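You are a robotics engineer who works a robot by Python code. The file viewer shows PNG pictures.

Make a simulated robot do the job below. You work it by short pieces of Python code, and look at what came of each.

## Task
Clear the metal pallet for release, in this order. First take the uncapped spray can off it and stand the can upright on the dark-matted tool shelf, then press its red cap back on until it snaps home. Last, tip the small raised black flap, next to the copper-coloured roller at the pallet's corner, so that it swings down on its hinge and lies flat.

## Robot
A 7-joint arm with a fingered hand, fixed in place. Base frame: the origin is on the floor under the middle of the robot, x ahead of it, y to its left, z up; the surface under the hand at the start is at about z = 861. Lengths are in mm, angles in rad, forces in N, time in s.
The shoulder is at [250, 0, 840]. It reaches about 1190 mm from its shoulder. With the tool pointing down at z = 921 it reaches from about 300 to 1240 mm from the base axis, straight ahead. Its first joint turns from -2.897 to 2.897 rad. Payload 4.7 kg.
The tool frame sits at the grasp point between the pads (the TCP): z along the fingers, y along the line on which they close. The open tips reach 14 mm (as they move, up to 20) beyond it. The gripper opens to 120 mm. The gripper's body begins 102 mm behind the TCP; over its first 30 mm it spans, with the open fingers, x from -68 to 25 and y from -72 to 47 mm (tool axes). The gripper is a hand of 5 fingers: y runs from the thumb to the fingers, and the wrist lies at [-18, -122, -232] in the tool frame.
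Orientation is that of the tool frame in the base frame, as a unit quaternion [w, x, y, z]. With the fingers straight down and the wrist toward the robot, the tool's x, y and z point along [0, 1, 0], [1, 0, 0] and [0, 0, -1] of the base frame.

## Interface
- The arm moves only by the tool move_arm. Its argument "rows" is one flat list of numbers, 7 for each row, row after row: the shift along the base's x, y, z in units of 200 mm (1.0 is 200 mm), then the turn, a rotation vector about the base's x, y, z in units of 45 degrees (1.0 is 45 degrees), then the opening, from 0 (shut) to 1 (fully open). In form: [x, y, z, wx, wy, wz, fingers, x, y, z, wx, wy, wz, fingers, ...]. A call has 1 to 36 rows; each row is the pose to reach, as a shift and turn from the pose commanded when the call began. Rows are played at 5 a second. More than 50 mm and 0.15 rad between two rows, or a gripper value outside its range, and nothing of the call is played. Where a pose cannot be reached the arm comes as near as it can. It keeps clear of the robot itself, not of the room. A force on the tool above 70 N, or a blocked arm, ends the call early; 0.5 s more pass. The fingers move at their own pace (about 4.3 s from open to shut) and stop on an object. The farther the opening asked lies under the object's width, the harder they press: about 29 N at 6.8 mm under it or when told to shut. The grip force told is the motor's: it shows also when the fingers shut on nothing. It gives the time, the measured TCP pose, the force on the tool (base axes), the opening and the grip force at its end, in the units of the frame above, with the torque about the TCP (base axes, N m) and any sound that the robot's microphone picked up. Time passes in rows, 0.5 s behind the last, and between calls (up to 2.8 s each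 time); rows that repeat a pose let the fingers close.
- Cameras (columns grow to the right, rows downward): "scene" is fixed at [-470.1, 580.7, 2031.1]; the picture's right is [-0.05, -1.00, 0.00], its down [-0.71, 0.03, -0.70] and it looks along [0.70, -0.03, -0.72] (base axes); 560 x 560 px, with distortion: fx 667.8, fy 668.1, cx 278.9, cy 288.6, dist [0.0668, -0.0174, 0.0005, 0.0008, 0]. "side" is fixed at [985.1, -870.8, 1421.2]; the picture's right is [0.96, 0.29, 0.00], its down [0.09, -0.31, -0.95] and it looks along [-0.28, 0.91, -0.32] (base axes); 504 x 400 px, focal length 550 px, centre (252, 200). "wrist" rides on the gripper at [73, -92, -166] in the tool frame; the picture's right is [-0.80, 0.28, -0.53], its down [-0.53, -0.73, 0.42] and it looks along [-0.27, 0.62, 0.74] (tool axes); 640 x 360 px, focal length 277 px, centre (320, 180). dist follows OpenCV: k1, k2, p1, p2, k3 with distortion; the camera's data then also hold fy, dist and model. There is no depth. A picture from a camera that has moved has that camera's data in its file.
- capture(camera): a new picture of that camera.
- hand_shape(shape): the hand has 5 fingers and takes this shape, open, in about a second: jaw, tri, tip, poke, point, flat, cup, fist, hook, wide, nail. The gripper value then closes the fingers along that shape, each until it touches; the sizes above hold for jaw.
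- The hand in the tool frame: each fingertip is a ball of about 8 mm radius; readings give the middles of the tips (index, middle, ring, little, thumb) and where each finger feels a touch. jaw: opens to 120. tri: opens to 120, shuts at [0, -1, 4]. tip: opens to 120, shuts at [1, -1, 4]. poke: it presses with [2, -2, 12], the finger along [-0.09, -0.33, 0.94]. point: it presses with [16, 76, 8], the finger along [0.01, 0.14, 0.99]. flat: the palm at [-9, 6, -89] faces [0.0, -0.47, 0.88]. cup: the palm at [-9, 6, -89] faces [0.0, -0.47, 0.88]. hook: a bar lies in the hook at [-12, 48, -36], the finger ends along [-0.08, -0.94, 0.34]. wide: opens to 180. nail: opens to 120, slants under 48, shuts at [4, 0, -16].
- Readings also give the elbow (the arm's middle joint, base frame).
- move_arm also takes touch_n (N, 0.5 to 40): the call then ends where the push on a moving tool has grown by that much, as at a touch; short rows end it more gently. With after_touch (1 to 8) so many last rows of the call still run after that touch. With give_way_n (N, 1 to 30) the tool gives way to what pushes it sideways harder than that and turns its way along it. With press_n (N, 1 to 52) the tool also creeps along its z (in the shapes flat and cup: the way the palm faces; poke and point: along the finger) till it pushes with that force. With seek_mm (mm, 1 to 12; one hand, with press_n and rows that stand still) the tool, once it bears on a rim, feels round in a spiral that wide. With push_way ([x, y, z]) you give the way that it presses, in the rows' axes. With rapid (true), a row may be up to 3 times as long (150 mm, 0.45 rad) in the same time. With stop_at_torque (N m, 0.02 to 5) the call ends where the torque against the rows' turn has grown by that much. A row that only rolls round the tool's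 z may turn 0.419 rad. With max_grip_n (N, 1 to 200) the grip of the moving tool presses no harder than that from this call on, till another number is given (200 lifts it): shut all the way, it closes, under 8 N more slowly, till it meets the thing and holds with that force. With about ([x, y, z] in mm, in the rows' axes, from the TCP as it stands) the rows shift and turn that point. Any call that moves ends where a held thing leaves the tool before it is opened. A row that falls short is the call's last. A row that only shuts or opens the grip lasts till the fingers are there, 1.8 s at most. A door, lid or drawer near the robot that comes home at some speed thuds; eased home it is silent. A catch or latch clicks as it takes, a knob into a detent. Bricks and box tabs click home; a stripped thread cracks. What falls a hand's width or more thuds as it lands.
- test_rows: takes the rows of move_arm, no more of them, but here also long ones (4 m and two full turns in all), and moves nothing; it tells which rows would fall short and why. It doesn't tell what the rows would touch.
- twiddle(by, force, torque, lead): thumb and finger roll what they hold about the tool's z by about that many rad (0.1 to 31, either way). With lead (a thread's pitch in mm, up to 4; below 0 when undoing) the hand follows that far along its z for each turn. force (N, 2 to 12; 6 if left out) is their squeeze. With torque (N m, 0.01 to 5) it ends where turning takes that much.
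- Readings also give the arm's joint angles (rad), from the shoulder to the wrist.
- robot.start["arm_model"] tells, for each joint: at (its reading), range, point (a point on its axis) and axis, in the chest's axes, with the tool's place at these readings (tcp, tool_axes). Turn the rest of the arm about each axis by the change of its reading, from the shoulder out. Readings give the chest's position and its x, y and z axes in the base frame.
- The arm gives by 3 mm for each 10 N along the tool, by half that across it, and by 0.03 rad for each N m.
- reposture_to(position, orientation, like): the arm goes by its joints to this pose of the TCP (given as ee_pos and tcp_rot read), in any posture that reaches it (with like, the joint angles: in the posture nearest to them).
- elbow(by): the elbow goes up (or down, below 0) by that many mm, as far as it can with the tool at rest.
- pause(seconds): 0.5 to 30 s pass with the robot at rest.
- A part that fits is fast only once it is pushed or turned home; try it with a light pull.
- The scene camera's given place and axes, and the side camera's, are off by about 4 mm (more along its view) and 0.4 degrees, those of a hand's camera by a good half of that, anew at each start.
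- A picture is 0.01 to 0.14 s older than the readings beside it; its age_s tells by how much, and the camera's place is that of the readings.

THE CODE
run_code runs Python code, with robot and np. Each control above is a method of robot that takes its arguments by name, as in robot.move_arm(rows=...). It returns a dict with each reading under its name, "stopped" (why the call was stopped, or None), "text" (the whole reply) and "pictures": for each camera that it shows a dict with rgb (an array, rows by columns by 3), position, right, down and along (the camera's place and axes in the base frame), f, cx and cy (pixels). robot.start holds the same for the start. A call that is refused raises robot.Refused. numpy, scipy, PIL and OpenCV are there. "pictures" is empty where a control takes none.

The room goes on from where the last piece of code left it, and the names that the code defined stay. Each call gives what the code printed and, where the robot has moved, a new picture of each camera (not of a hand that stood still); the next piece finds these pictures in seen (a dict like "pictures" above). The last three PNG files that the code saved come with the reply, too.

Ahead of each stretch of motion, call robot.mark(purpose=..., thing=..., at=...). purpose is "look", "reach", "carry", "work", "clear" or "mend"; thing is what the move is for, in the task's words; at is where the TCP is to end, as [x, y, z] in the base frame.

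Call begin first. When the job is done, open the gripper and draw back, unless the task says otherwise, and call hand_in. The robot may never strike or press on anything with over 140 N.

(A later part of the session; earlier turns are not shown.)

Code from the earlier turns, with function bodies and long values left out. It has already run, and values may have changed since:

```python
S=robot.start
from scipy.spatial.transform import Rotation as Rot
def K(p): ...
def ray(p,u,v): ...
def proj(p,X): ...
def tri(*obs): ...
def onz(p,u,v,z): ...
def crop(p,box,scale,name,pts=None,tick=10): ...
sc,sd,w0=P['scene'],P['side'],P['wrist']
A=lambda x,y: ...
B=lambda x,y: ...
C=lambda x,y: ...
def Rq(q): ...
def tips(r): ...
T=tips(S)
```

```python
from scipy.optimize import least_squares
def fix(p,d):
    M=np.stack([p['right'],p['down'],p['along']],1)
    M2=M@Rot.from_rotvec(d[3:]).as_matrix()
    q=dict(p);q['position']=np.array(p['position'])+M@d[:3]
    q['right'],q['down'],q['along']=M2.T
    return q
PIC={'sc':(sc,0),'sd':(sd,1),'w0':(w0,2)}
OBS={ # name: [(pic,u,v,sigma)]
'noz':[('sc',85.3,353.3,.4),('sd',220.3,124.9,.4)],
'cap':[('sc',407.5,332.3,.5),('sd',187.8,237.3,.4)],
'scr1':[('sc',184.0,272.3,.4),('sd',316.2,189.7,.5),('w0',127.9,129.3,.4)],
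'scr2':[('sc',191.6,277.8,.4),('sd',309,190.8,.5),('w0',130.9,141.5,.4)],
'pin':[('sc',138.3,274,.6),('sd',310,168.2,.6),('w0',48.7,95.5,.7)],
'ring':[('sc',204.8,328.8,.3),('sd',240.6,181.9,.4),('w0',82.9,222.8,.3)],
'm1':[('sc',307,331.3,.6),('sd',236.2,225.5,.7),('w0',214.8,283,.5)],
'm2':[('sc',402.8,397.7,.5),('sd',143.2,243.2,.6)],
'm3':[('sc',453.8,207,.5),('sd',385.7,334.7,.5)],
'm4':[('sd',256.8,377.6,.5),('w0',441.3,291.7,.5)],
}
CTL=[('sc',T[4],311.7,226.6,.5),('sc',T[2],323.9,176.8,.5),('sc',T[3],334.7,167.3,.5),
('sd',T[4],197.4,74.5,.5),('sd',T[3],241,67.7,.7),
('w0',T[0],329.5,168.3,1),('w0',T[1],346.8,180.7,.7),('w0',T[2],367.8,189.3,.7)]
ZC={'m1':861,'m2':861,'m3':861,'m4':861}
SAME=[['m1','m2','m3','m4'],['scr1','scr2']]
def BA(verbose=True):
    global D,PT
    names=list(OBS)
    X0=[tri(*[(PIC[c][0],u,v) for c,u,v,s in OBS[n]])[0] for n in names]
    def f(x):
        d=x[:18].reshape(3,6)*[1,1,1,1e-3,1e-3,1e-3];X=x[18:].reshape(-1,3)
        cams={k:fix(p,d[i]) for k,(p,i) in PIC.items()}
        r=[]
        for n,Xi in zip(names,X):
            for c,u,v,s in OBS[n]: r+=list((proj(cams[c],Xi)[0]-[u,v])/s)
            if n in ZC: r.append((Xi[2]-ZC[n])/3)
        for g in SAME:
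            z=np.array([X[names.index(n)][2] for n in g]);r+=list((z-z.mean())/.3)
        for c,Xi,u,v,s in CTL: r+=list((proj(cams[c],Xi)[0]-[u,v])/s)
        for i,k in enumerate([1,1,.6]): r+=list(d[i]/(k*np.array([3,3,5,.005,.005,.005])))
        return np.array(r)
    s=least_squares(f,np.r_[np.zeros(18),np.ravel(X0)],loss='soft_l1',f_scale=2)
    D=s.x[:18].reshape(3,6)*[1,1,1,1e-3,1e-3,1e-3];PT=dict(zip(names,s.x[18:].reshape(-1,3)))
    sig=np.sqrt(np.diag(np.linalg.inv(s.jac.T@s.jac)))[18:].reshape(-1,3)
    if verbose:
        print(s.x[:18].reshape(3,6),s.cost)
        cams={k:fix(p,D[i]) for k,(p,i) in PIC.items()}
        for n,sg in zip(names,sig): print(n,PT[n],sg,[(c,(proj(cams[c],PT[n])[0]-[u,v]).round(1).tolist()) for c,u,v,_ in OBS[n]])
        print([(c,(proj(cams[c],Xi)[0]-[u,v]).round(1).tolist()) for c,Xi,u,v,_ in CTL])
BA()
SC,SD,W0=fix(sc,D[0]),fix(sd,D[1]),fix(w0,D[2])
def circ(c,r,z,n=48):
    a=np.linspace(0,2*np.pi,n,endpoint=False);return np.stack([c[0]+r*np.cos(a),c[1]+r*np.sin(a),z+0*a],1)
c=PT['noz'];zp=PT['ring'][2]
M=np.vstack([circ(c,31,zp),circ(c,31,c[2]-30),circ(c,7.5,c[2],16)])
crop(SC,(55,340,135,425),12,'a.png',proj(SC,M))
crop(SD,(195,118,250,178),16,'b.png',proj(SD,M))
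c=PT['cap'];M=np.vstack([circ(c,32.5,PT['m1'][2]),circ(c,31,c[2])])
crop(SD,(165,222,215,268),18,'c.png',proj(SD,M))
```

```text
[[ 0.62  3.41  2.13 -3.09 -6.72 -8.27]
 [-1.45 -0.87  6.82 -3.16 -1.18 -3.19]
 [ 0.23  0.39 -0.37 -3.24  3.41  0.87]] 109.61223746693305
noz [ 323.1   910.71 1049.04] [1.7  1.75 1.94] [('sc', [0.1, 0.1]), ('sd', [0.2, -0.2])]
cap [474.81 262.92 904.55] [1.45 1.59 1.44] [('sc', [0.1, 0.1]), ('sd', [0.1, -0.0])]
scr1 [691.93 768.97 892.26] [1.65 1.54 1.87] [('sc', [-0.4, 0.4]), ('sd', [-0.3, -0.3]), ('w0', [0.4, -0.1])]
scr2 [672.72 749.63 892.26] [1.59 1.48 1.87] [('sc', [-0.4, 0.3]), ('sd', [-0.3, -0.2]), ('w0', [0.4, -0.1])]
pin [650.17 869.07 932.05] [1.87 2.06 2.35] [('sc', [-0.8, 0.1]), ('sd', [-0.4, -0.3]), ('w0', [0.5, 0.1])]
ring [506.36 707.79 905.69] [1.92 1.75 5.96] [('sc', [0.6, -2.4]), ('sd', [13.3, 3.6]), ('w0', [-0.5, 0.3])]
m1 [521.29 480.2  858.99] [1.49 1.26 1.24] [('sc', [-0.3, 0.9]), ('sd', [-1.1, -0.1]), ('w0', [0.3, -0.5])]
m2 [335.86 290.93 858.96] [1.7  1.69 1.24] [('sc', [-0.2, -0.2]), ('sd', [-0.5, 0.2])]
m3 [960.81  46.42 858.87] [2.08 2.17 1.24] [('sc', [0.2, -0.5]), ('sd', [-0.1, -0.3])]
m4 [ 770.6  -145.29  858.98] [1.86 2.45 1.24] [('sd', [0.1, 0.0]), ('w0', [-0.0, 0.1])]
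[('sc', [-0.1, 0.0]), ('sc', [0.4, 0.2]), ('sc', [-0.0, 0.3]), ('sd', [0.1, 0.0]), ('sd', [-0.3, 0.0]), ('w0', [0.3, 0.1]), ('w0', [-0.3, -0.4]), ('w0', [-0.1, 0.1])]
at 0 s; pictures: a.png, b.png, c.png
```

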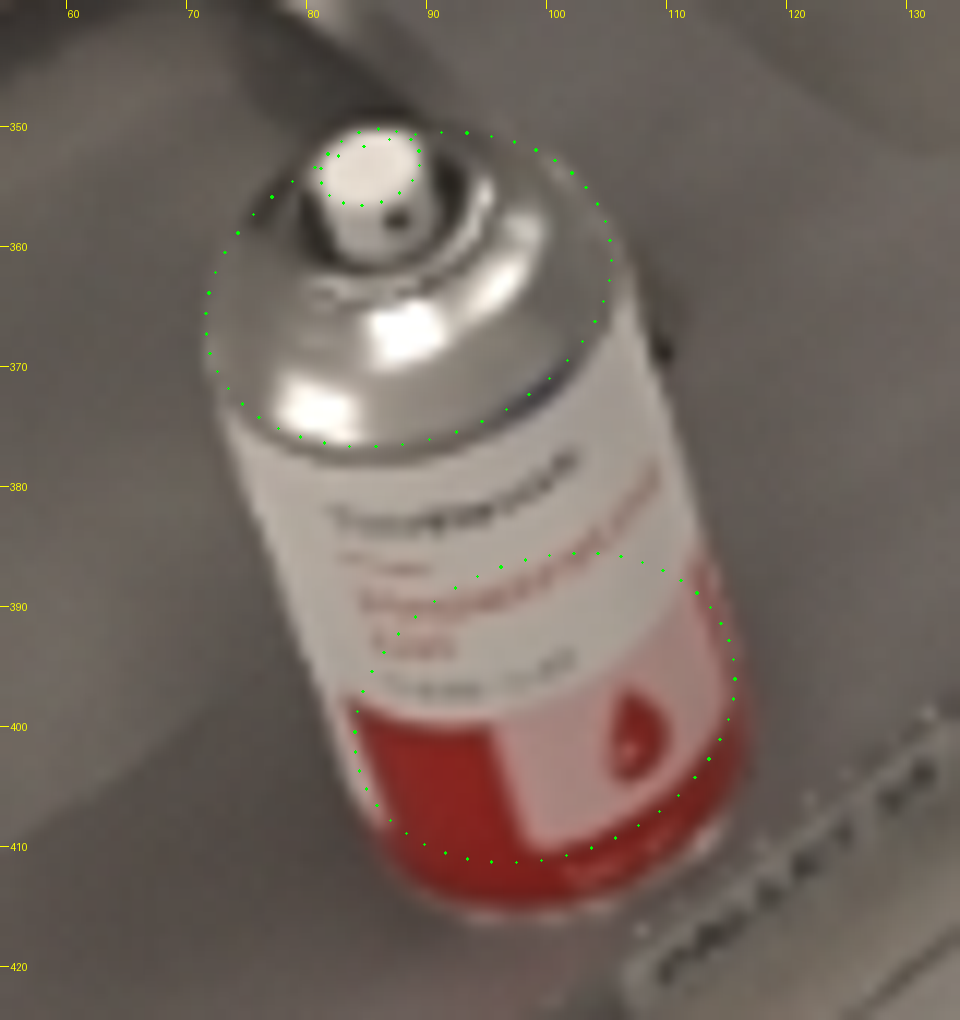

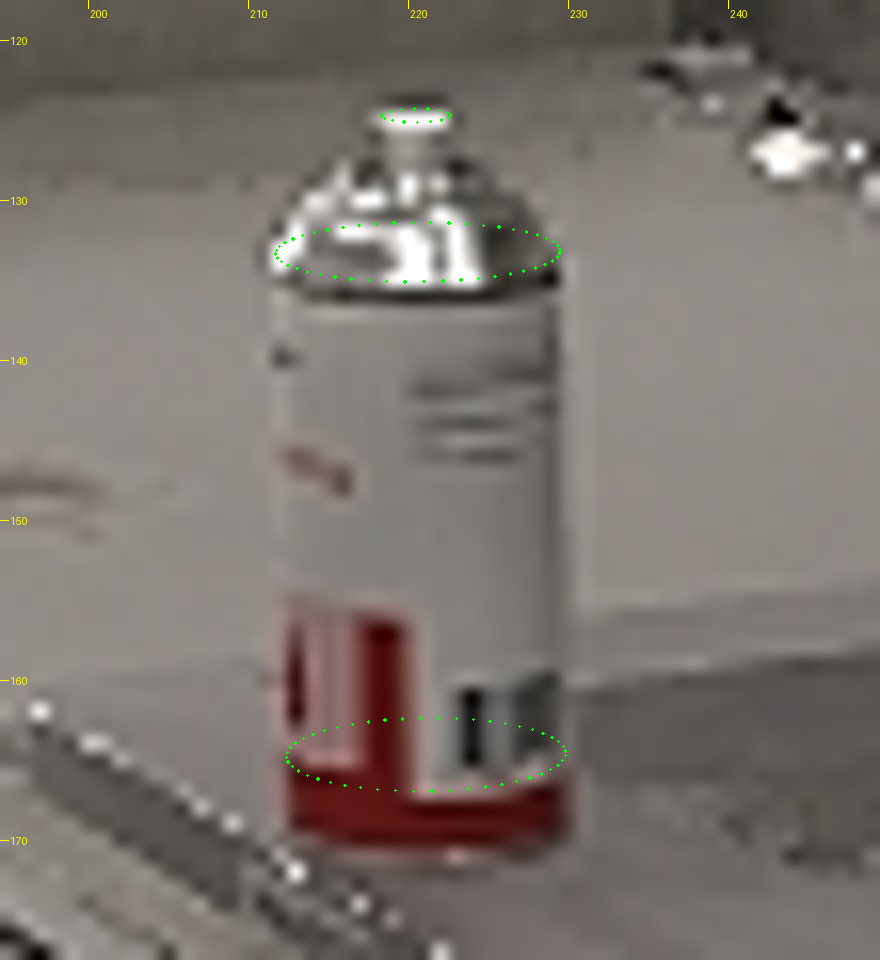

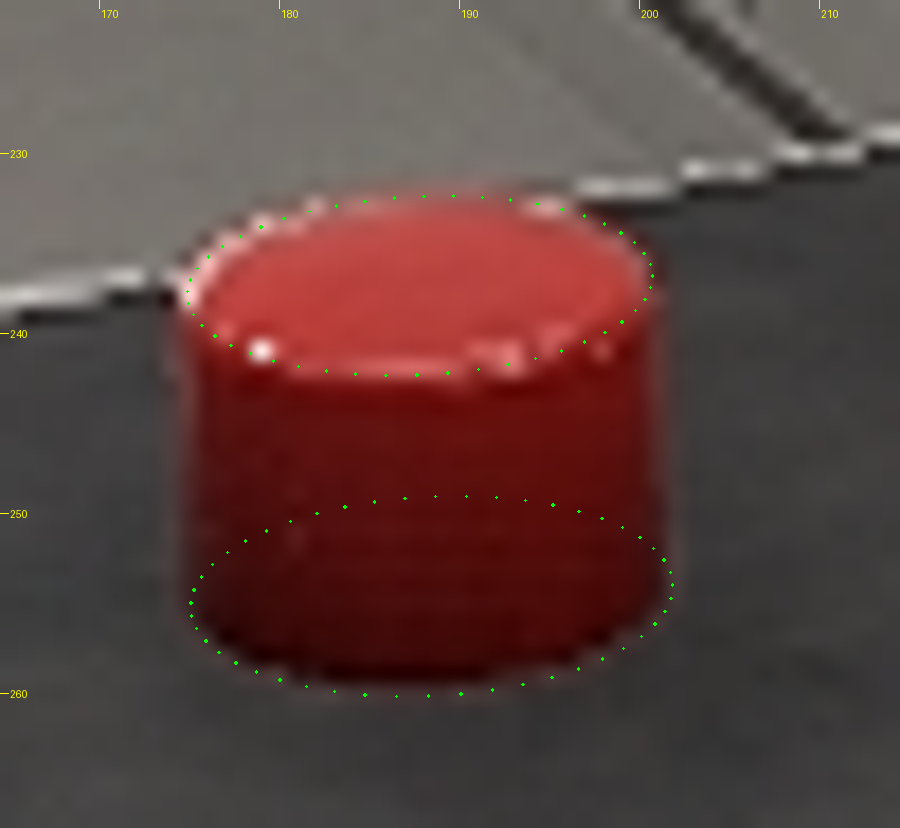

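```python
OBS['ring']=[('sc',204.8,328.8,.3),('w0',82.9,222.8,.3)]
OBS['ring2']=[('sc',670/4-.5,200+630/4-.5,.4),('sd',240.6,181.9,.4)]
OBS['m1']=[('sc',307,331.3,.6),('sd',235.5,225.5,1),('w0',214.8,283,.5)]
SAME.append(['ring','ring2'])
BA()
SC,SD,W0=fix(sc,D[0]),fix(sd,D[1]),fix(w0,D[2])
c=PT['noz'];zp=PT['ring'][2]
M=np.vstack([circ(c,32.5,zp),circ(c,32.5,c[2]-32),circ(c,7.5,c[2],16)])
crop(SC,(55,340,135,425),12,'a.png',proj(SC,M))
e=PT['m3']-PT['m1'];print('conveyor dir',e/np.linalg.norm(e),np.degrees(np.arctan2(e[1],e[0])),np.linalg.norm(e),np.linalg.norm(PT['m1']-PT['m2']))
print('flap corner',tri((SC,223.6,285,),(SD,266.8,168.5),(W0,135.5,192.5)))
print('roller',tri((SC,234.7,297.5),(SD,267,185.3),(W0,149,208)))
crop(SC,(0,0,560,560),2,'b.png',tick=20)
crop(SD,(0,0,504,400),2,'c.png',tick=20)
```

```text
[[-1.15  3.83  1.55 -2.98 -5.21 -8.42]
 [-0.13  0.2   6.99 -2.06 -2.4  -2.6 ]
 [ 0.28  0.46  2.31 -2.78  4.48  0.99]] 10.53815861038288
noz [ 322.06  910.28 1049.94] [1.68 1.72 1.92] [('sc', [0.0, 0.1]), ('sd', [0.1, -0.1])]
cap [474.38 262.58 905.02] [1.45 1.59 1.44] [('sc', [-0.0, -0.0]), ('sd', [-0.0, 0.0])]
scr1 [692.36 767.34 892.6 ] [1.63 1.48 1.84] [('sc', [0.0, 0.0]), ('sd', [0.0, -0.0]), ('w0', [-0.0, -0.0])]
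scr2 [673.2  748.05 892.6 ] [1.57 1.43 1.84] [('sc', [0.0, -0.1]), ('sd', [-0.0, 0.1]), ('w0', [-0.0, 0.0])]
pin [650.73 867.05 932.19] [1.82 1.93 2.29] [('sc', [-0.1, -0.3]), ('sd', [-0.1, 0.1]), ('w0', [-0.0, 0.2])]
ring [512.36 710.17 889.62] [1.38 1.25 1.84] [('sc', [-0.0, 0.1]), ('w0', [0.1, -0.0])]
m1 [522.16 479.28 859.3 ] [1.41 1.22 1.23] [('sc', [-0.1, 0.4]), ('sd', [0.0, 0.2]), ('w0', [0.1, -0.1])]
m2 [335.23 290.63 859.28] [1.72 1.68 1.23] [('sc', [-0.2, -0.3]), ('sd', [-0.6, 0.3])]
m3 [960.54  45.49 859.2 ] [2.08 2.16 1.23] [('sc', [0.1, -0.5]), ('sd', [-0.1, -0.2])]
m4 [ 770.92 -145.23  859.26] [1.86 2.49 1.23] [('sd', [0.2, -0.1]), ('w0', [0.1, 0.4])]
ring2 [435.57 787.86 889.55] [1.59 1.58 1.83] [('sc', [0.1, 0.0]), ('sd', [0.1, -0.3])]
[('sc', [-0.1, -0.1]), ('sc', [0.3, 0.1]), ('sc', [-0.1, 0.3]), ('sd', [0.2, 0.3]), ('sd', [-0.2, 0.2]), ('w0', [0.1, 0.1]), ('w0', [-0.3, -0.3]), ('w0', [0.1, 0.2])]
conveyor dir [ 0.71 -0.7  -0.  ] -44.69844659477746 616.7313669680636 265.5786283217681
flap corner (array([560.18, 663.55, 978.71]), array([0.87, 1.1 , 0.31]))
roller (array([565.91, 642.26, 932.4 ]), array([0.6 , 0.42, 0.81]))
at 0 s; pictures: a.png, b.png, c.png
```

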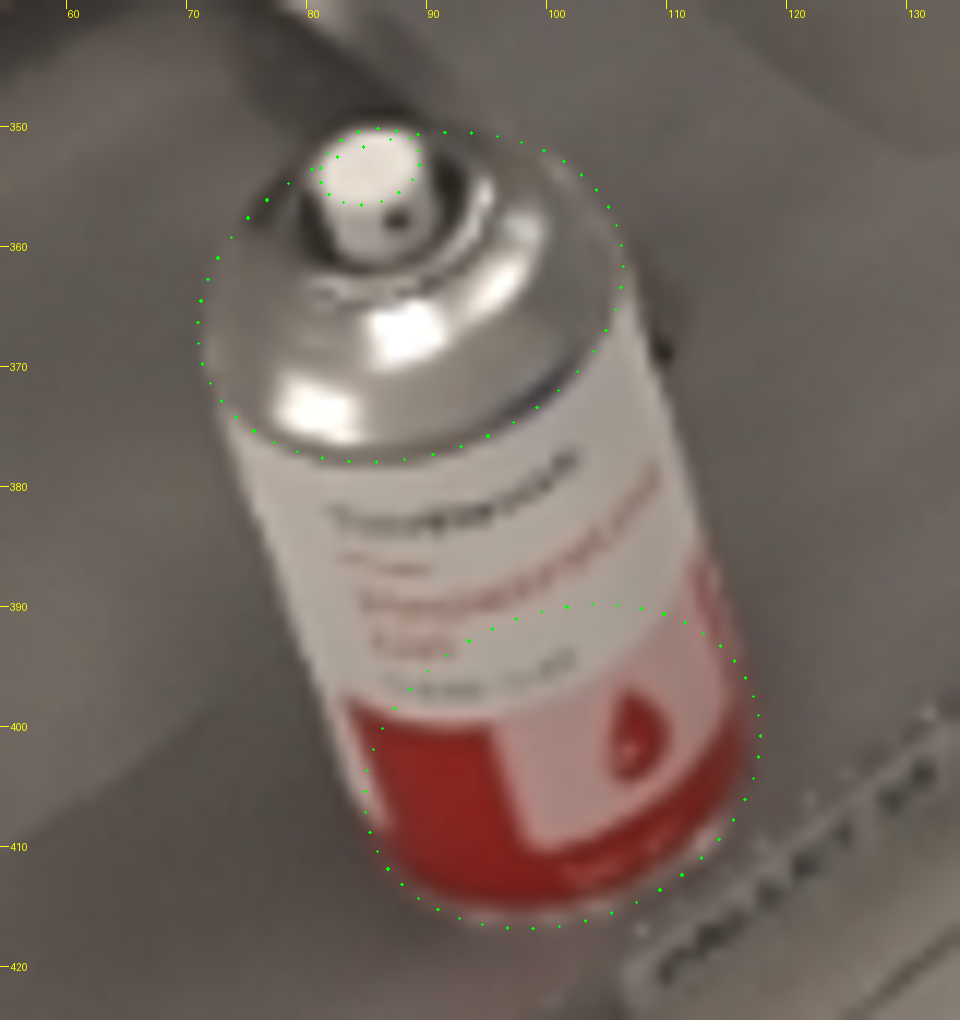

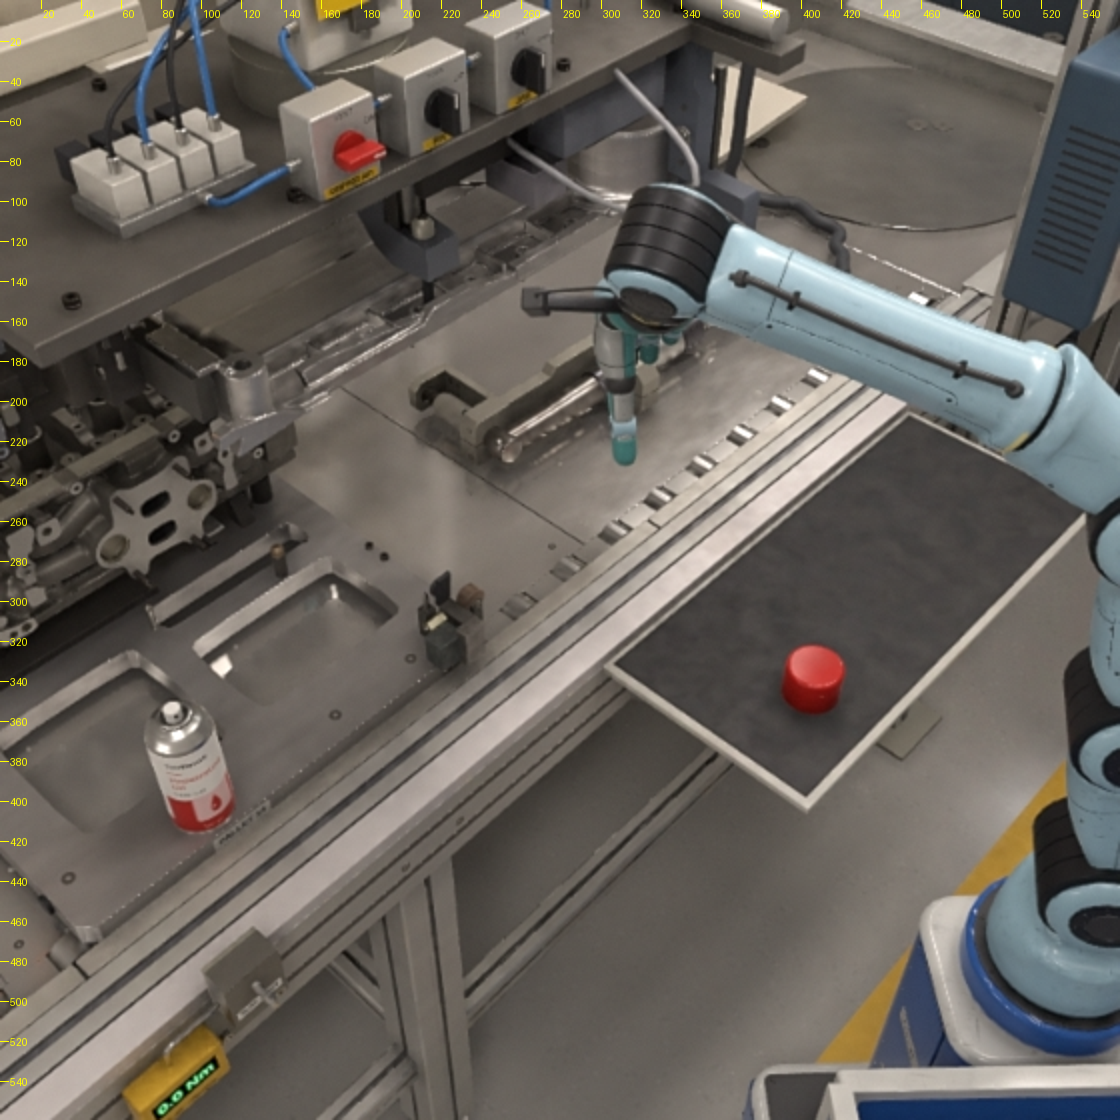

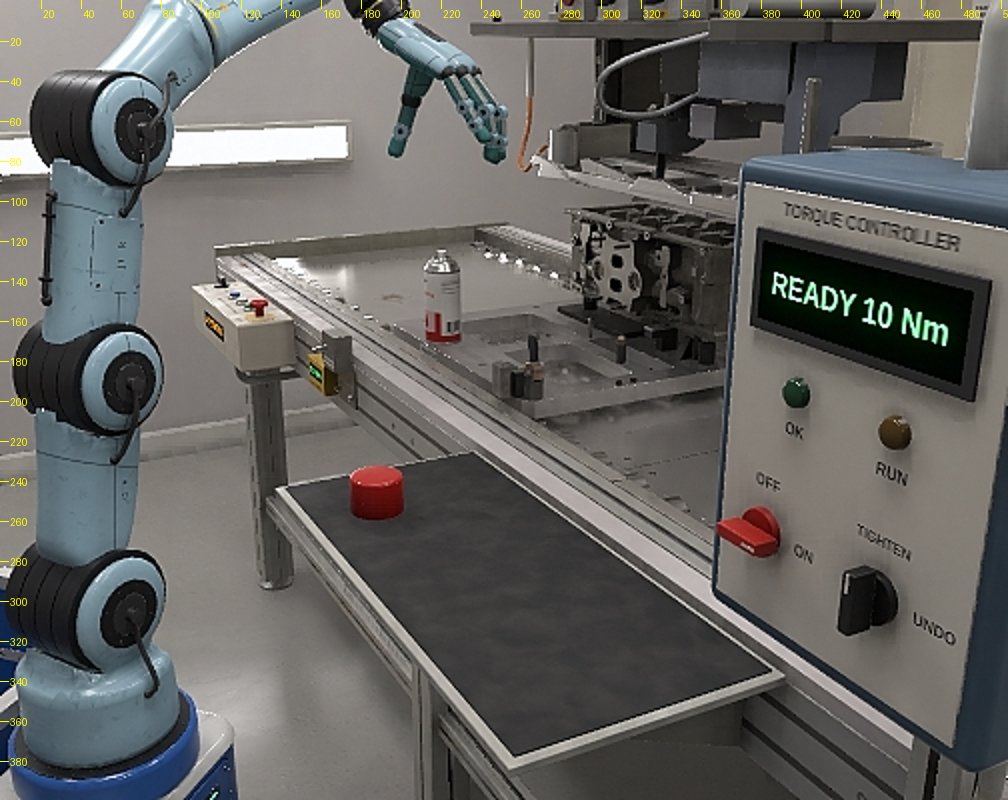

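```python
av=np.array([np.cos(np.radians(-44.9)),np.sin(np.radians(-44.9)),0]);nv=np.array([-av[1],av[0],0]);zv=np.array([0,0,1.])
an=lambda X:np.array([np.dot(X,av),np.dot(X,nv),X[2]])
pc=tri((SC,22,178),(SD,235,11.5));print('plate corner',pc,an(pc[0]))
print('plate edge',an(onz(SC,340,10,pc[0][2])))
for k in PT: print(k,an(PT[k]))
print('flap',an(np.array([560.18,663.55,978.71])))
e=tri((SC,56.5,273.5),(SD,298.5,134));print('head',e,an(e[0]))
def Rdown(psi):
    return Rot.from_euler('z',psi,degrees=True).as_matrix()@np.array([[0,1,0],[1,0,0],[0,0,-1.]]).T
cur={'p':np.array(S['ee_pos'],float),'R':Rdown(0),'g':1.0}
def mkrows(poses):
    rows=[]
    for p,R,g in poses:
        rows+=list((np.array(p)-cur['p'])/200)+list(Rot.from_matrix(R@cur['R'].T).as_rotvec()/(np.pi/4))+[float(g)]
    return [float(x) for x in rows]
R45=Rdown(45)
r=robot.test_rows(rows=mkrows([([322,910,1100],R45,1),([322,910,995],R45,1),([322,910,1100],R45,1),([580,310,1100],R45,1),([580,310,965],R45,1),([580,310,1060],R45,1),([474,263,1060],R45,1),([474,263,885],R45,1)]))
print(r['text'] if isinstance(r,dict) else r)
```

```text
plate corner (array([ 367.59,  936.71, 1419.31]), array([3.68, 3.68])) [-400.82  922.98 1419.31]
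plate edge [ 373.02  939.37 1419.31]
noz [-414.41  872.12 1049.94]
cap [150.68 520.85 905.02]
scr1 [ -51.22 1032.25  892.6 ]
scr2 [ -51.17 1005.06  892.6 ]
pin [-151.09 1073.5   932.19]
ring [-138.36  864.7   889.62]
m1 [ 31.56 708.07 859.3 ]
m2 [ 32.31 442.5  859.28]
m3 [648.28 710.24 859.2 ]
m4 [648.59 441.3  859.26]
ring2 [-247.6   865.53  889.55]
flap [-71.58 865.43 978.71]
head (array([ 575.65, 1020.73, 1011.56]), array([0.12, 0.12])) [-312.75 1129.36 1011.56]
would fall short: row 1, 2, 3 (row 1: the arm is stretched; short by 48.0 mm and 0.07 rad; another posture of the arm reaches the last pose)
fingertips at the last pose, as now bent (base frame): [[517.0, 316.0, 881.0], [532.0, 302.0, 880.0], [546.0, 288.0, 885.0], [558.0, 274.0, 907.0], [425.0, 214.0, 882.0]]
at 0 s; pictures: scene, wrist, side
```

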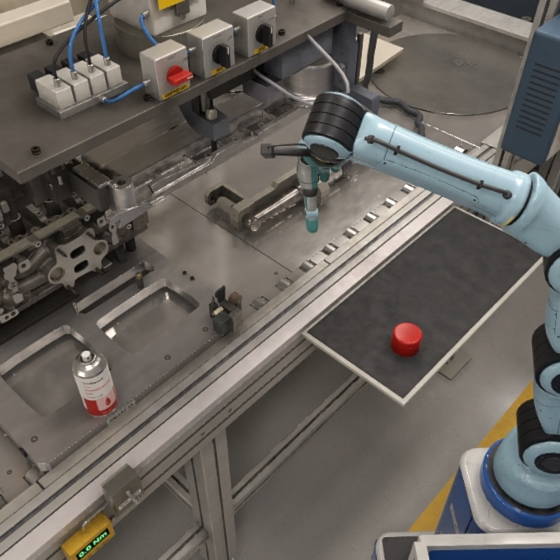

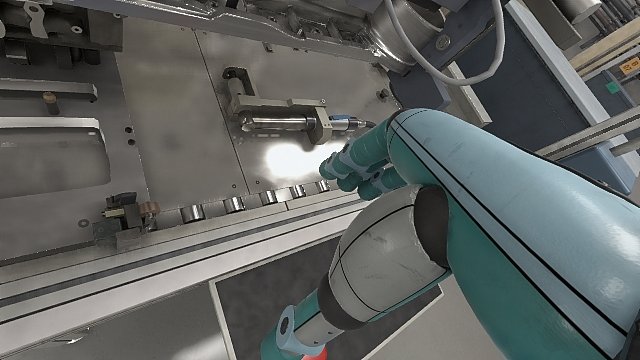

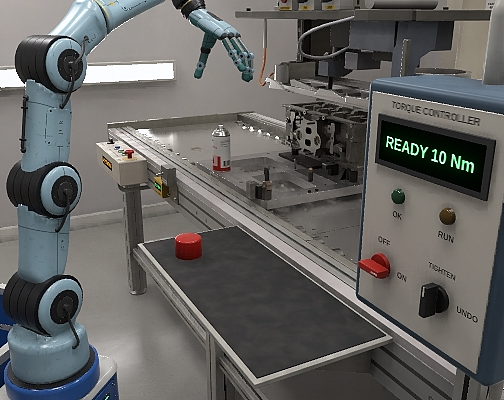

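```python
AM=S['arm_model'];CH=np.array(S['chest position'])
def FK(q):
    Rm=np.eye(3);t=np.zeros(3);pts=[]
    for i in range(7):
        p=np.array(AM['point'][i]);a=np.array(AM['axis'][i]);a=a/np.linalg.norm(a)
        pts.append(Rm@p+t+CH)
        Ri=Rot.from_rotvec(a*(q[i]-AM['at'][i])).as_matrix()
        t=t+Rm@(p-Ri@p);Rm=Rm@Ri
    return Rm@np.array(AM['tcp'])+t+CH,Rm@np.array(AM['tool_axes']).T,np.array(pts)
p=np.array(AM['point']);print([np.linalg.norm(p[i]-p[j]) for i,j in[(1,2),(2,3),(3,5)]])
WR=np.array([-18,-122,-232.])
def wd(p,R): return np.linalg.norm(np.array(p)+R@WR-CH)
for psi in (45,60,70,80,90):
    print(psi,[round(wd([322,910,z],Rdown(psi))) for z in (990,1010,1040,1070,1100)])
for psi in (70,80):
    R=Rdown(psi)
    r=robot.test_rows(rows=mkrows([([400,780,1130],R,1),([350,890,1070],R,1),([322,910,1050],R,1),([322,910,995],R,1),([322,910,1035],R,1),([400,700,1080],R,1),([580,310,1060],R45,1),([580,310,965],R45,1)]))
    print(psi,r['text'])
print({k:v for k,v in r.items() if k!='pictures'})
```

```text
[np.float64(243.76985047376144), np.float64(247.5456725535714), np.float64(434.4197394226004)]
45 [897, 905, 919, 933, 949]
60 [883, 892, 906, 920, 936]
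70 [878, 887, 901, 916, 931]
80 [877, 886, 900, 915, 931]
90 [881, 889, 903, 918, 934]
70 every row is in reach
fingertips at the last pose, as now bent (base frame): [[623.0, 363.0, 961.0], [638.0, 349.0, 960.0], [652.0, 335.0, 965.0], [664.0, 321.0, 987.0], [531.0, 261.0, 962.0]]
80 every row is in reach
fingertips at the last pose, as now bent (base frame): [[623.0, 363.0, 961.0], [638.0, 349.0, 960.0], [652.0, 335.0, 965.0], [664.0, 321.0, 987.0], [531.0, 261.0, 962.0]]
{'stopped': None, 'text': 'every row is in reach\nfingertips at the last pose, as now bent (base frame): [[623.0, 363.0, 961.0], [638.0, 349.0, 960.0], [652.0, 335.0, 965.0], [664.0, 321.0, 987.0], [531.0, 261.0, 962.0]]', 'every row is in reach': '', 'fingertips at the last pose, as now bent (base frame)': [[623.0, 363.0, 961.0], [638.0, 349.0, 960.0], [652.0, 335.0, 965.0], [664.0, 321.0, 987.0], [531.0, 261.0, 962.0]]}
at 0 s; pictures: scene, wrist, side
```

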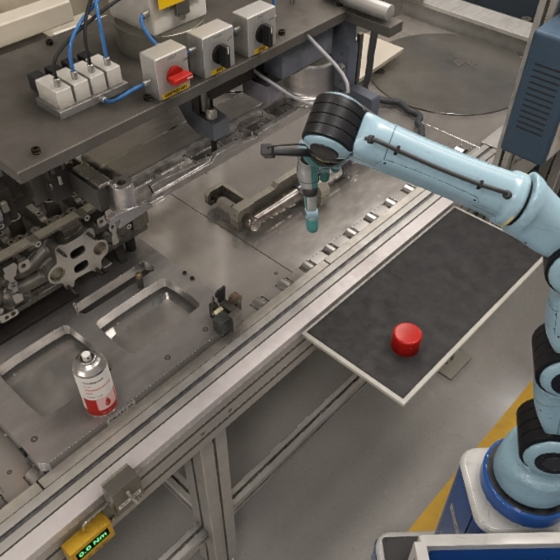

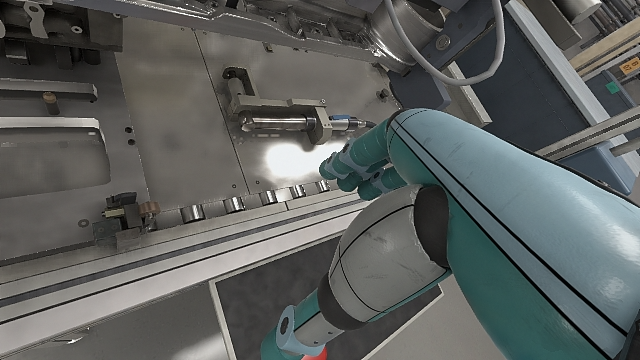

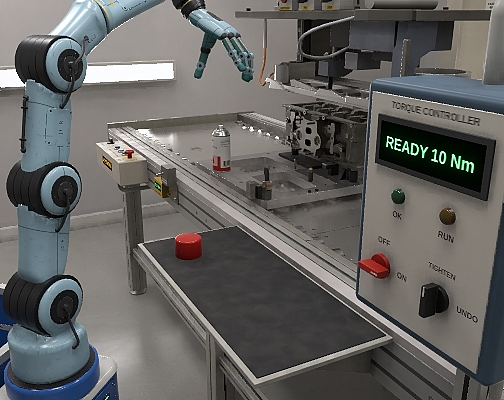

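```python
robot.mark(purpose='reach',thing='uncapped spray can',at=[322,910,998])
r=robot.hand_shape(shape='tri');print(r['text'])
```

```text
t: 0.9
ee_pos: [485.9, 491.0, 1268.9]
tcp_rot: [0.0, 0.707, 0.707, 0.0]
contact_force: [-0.4, -0.5, -0.4]
wrist_torque: [0.02, -0.01, 0.0]
opening: 118.5
grasp_force: 0.0
shape: tri
fingertips: [[10.5, 67.8, 3.9], [-11.4, 68.5, 5.2], [-30.1, -8.0, -63.3], [-43.9, -9.3, -66.4], [-0.2, -69.0, 2.3]]
joint angles: [-1.335, 0.159, -0.12, 1.208, -0.632, 1.693, 1.19]
elbow: [269.7, 91.1, 1324.6]
chest position: [249.3, -0.2, 840.1]
chest axes: [[1.0, 0.0, -0.0001], [0.0, 1.0, -0.0001], [0.0001, 0.0001, 1.0]]
at 1 s; pictures: scene, wrist, side
```

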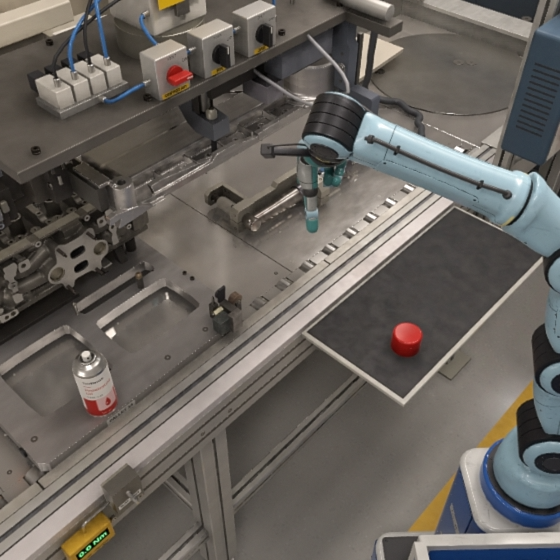

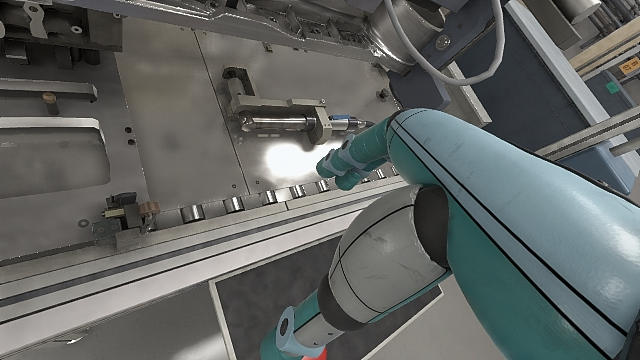

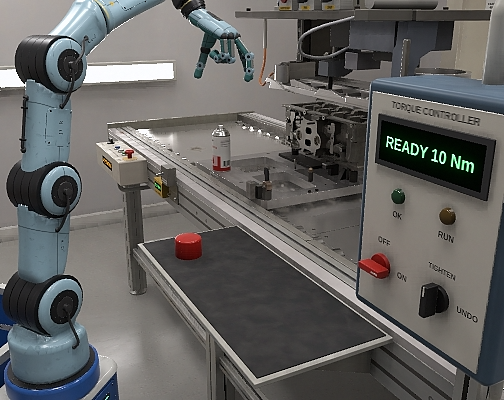

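```python
def cams(s=None):
    s=s or seen
    return fix(s['scene'],D[0]),fix(s['side'],D[1]),(fix(s['wrist'],D[2]) if 'wrist' in s else None)
a,b,c=cams()
# can outline as it would sit in the hand (TCP at z=1003)
p0=np.array(r['ee_pos']);dz=p0[2]-1003
M=np.vstack([circ(p0,32,1018+dz),circ(p0,7.5,1050+dz,12),circ(p0,16,1038+dz,20),tips(r)])
crop(b,(170,0,270,100),10,'b.png',proj(b,M))
```

```text
at 1 s; pictures: b.png
```

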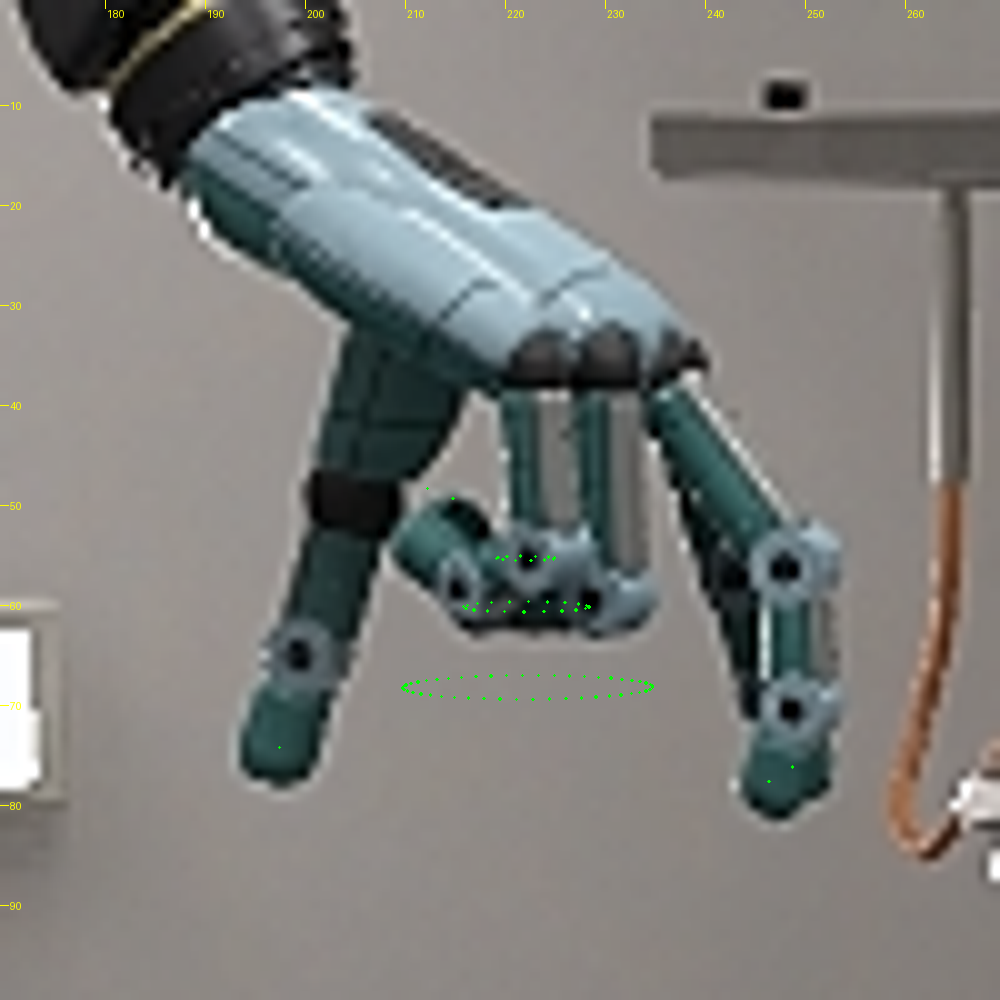

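```python
from scipy.spatial.transform import Slerp
from math import comb
LOG=[]
def path(ctrl,R=None,g=None,step=38,n=None,rspan=(0,1),gspan=(0,1),p0=None,R0=None,g0=None,ease=True):
    p0=cur['p'] if p0 is None else p0;R0=cur['R'] if R0 is None else R0;g0=cur['g'] if g0 is None else g0
    R=R0 if R is None else R;g=g0 if g is None else g
    Cp=np.array([p0]+[np.array(c,float) for c in ctrl]);m=len(Cp)-1
    t=np.linspace(0,1,400)
    Bz=sum(comb(m,i)*((1-t)**(m-i)*t**i)[:,None]*Cp[i] for i in range(m+1))
    s=np.r_[0,np.cumsum(np.linalg.norm(np.diff(Bz,axis=0),axis=1))]+t*1e-6
    rv=Rot.from_matrix(R@R0.T).as_rotvec()
    if n is None: n=int(max(2,np.ceil(1.34*s[-1]/step),np.ceil(1.34*np.linalg.norm(rv)/.12/(rspan[1]-rspan[0]))))
    tt=(np.arange(n)+.5)/n;v=np.minimum(1,np.minimum(tt,1-tt)/.25) if ease else np.ones(n);u=np.cumsum(v)/v.sum()
    out=[]
    for ui in u:
        p=np.array([np.interp(ui*s[-1],s,Bz[:,k]) for k in range(3)])
        fr=np.clip((ui-rspan[0])/(rspan[1]-rspan[0]),0,1);fg=np.clip((ui-gspan[0])/(gspan[1]-gspan[0]),0,1)
        out.append((p,Rot.from_rotvec(rv*fr).as_matrix()@R0,float(np.clip(g0+(g-g0)*fg,0,1))))
    return out
def go(poses,**kw):
    r=robot.move_arm(rows=mkrows(poses),**kw)
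    cur['p'],cur['R'],cur['g']=np.array(poses[-1][0],float),poses[-1][1],poses[-1][2]
    if r['stopped'] or 'press_n' in kw: cur['p']=np.array(r['ee_pos'],float)
    LOG.append(r);print(r['text']);return r
R75=Rdown(75)
ps=path([[430,700,1190],[350,885,1125],[328,906,1072]],R75,.85,rspan=(0,.85))
print(len(ps),[round(wd(p,R)) for p,R,g in ps])
t=robot.test_rows(rows=mkrows(ps));print(t['text'])
if 'every row is in reach' in t['text']:
    r=go(ps)
    a,b,c=cams(r['pictures']);cn=PT['noz']
    M=np.vstack([circ(cn,32,890),circ(cn,32,1018),circ(cn,7.5,1050,16)])
    crop(c,(0,0,640,360),2,'a.png',proj(c,M),tick=20)
```

```text
18 [821, 821, 821, 822, 825, 829, 833, 840, 847, 856, 866, 877, 889, 901, 910, 913, 913, 913]
every row is in reach
fingertips at the last pose, as now bent (base frame): [[336.0, 974.0, 1068.0], [356.0, 969.0, 1067.0], [355.0, 890.0, 1135.0], [368.0, 885.0, 1139.0], [310.0, 839.0, 1070.0]]
t: 5.0
ee_pos: [327.4, 905.7, 1071.8]
tcp_rot: [-0.002, 0.13, 0.991, -0.001]
contact_force: [-0.5, 0.3, 0.0]
wrist_torque: [-0.02, 0.03, 0.02]
opening: 101.4
grasp_force: 0.1
shape: tri
fingertips: [[9.6, 59.8, 5.2], [-9.4, 59.7, 4.8], [-30.0, -8.0, -65.4], [-43.1, -9.7, -72.7], [0.2, -60.5, 2.5]]
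joint angles: [-1.489, 0.85, -0.106, 0.567, -0.112, 1.197, 0.187]
elbow: [278.9, 376.6, 1151.9]
joints allow a turn about the tool's z of: [0.349, -0.349]
chest position: [249.3, -0.1, 840.1]
chest axes: [[1.0, 0.0, -0.0001], [0.0, 1.0, -0.0003], [0.0001, 0.0003, 1.0]]
at 5 s; pictures: scene, wrist, side, a.png
```

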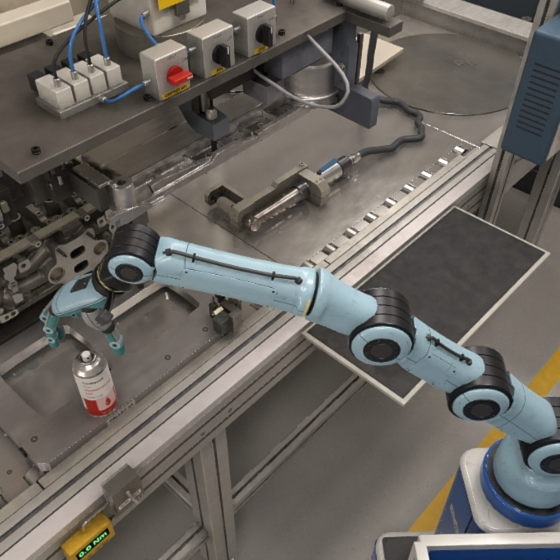

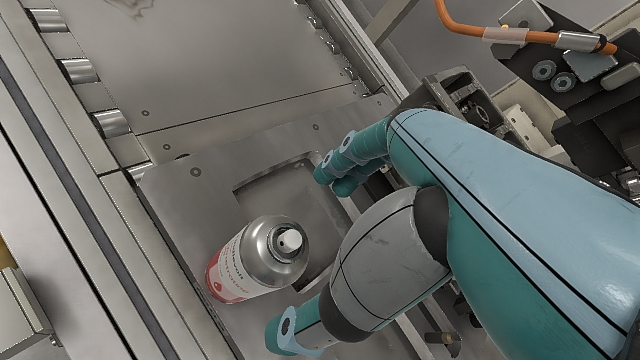

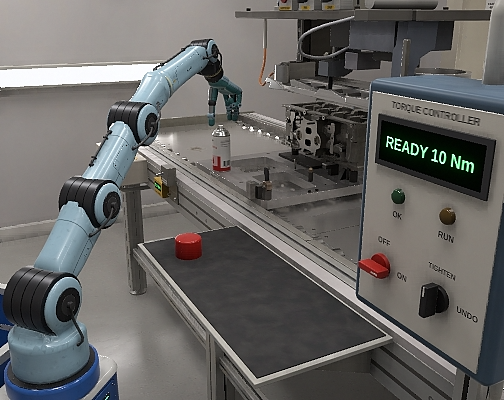

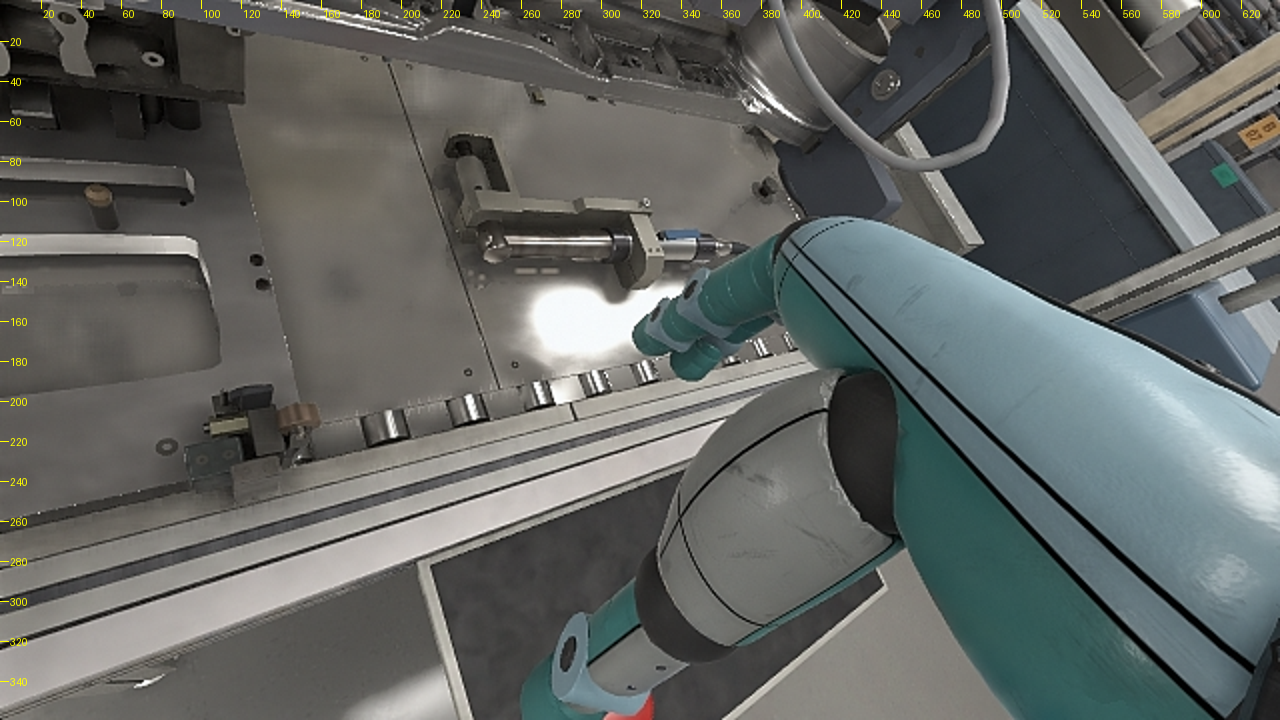

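```python
s1=dict(seen);r1=r
a,b,c=cams();cn=PT['noz']
M=np.vstack([circ(cn,32,890),circ(cn,32,1018),circ(cn,7.5,1050,16),tips(r)])
crop(c,(180,150,370,330),6,'a.png',proj(c,M))
crop(a,(30,300,140,420),9,'b.png',proj(a,M))
crop(b,(195,95,255,175),12,'c.png',proj(b,M))
```

```text
at 5 s; pictures: a.png, b.png, c.png
```

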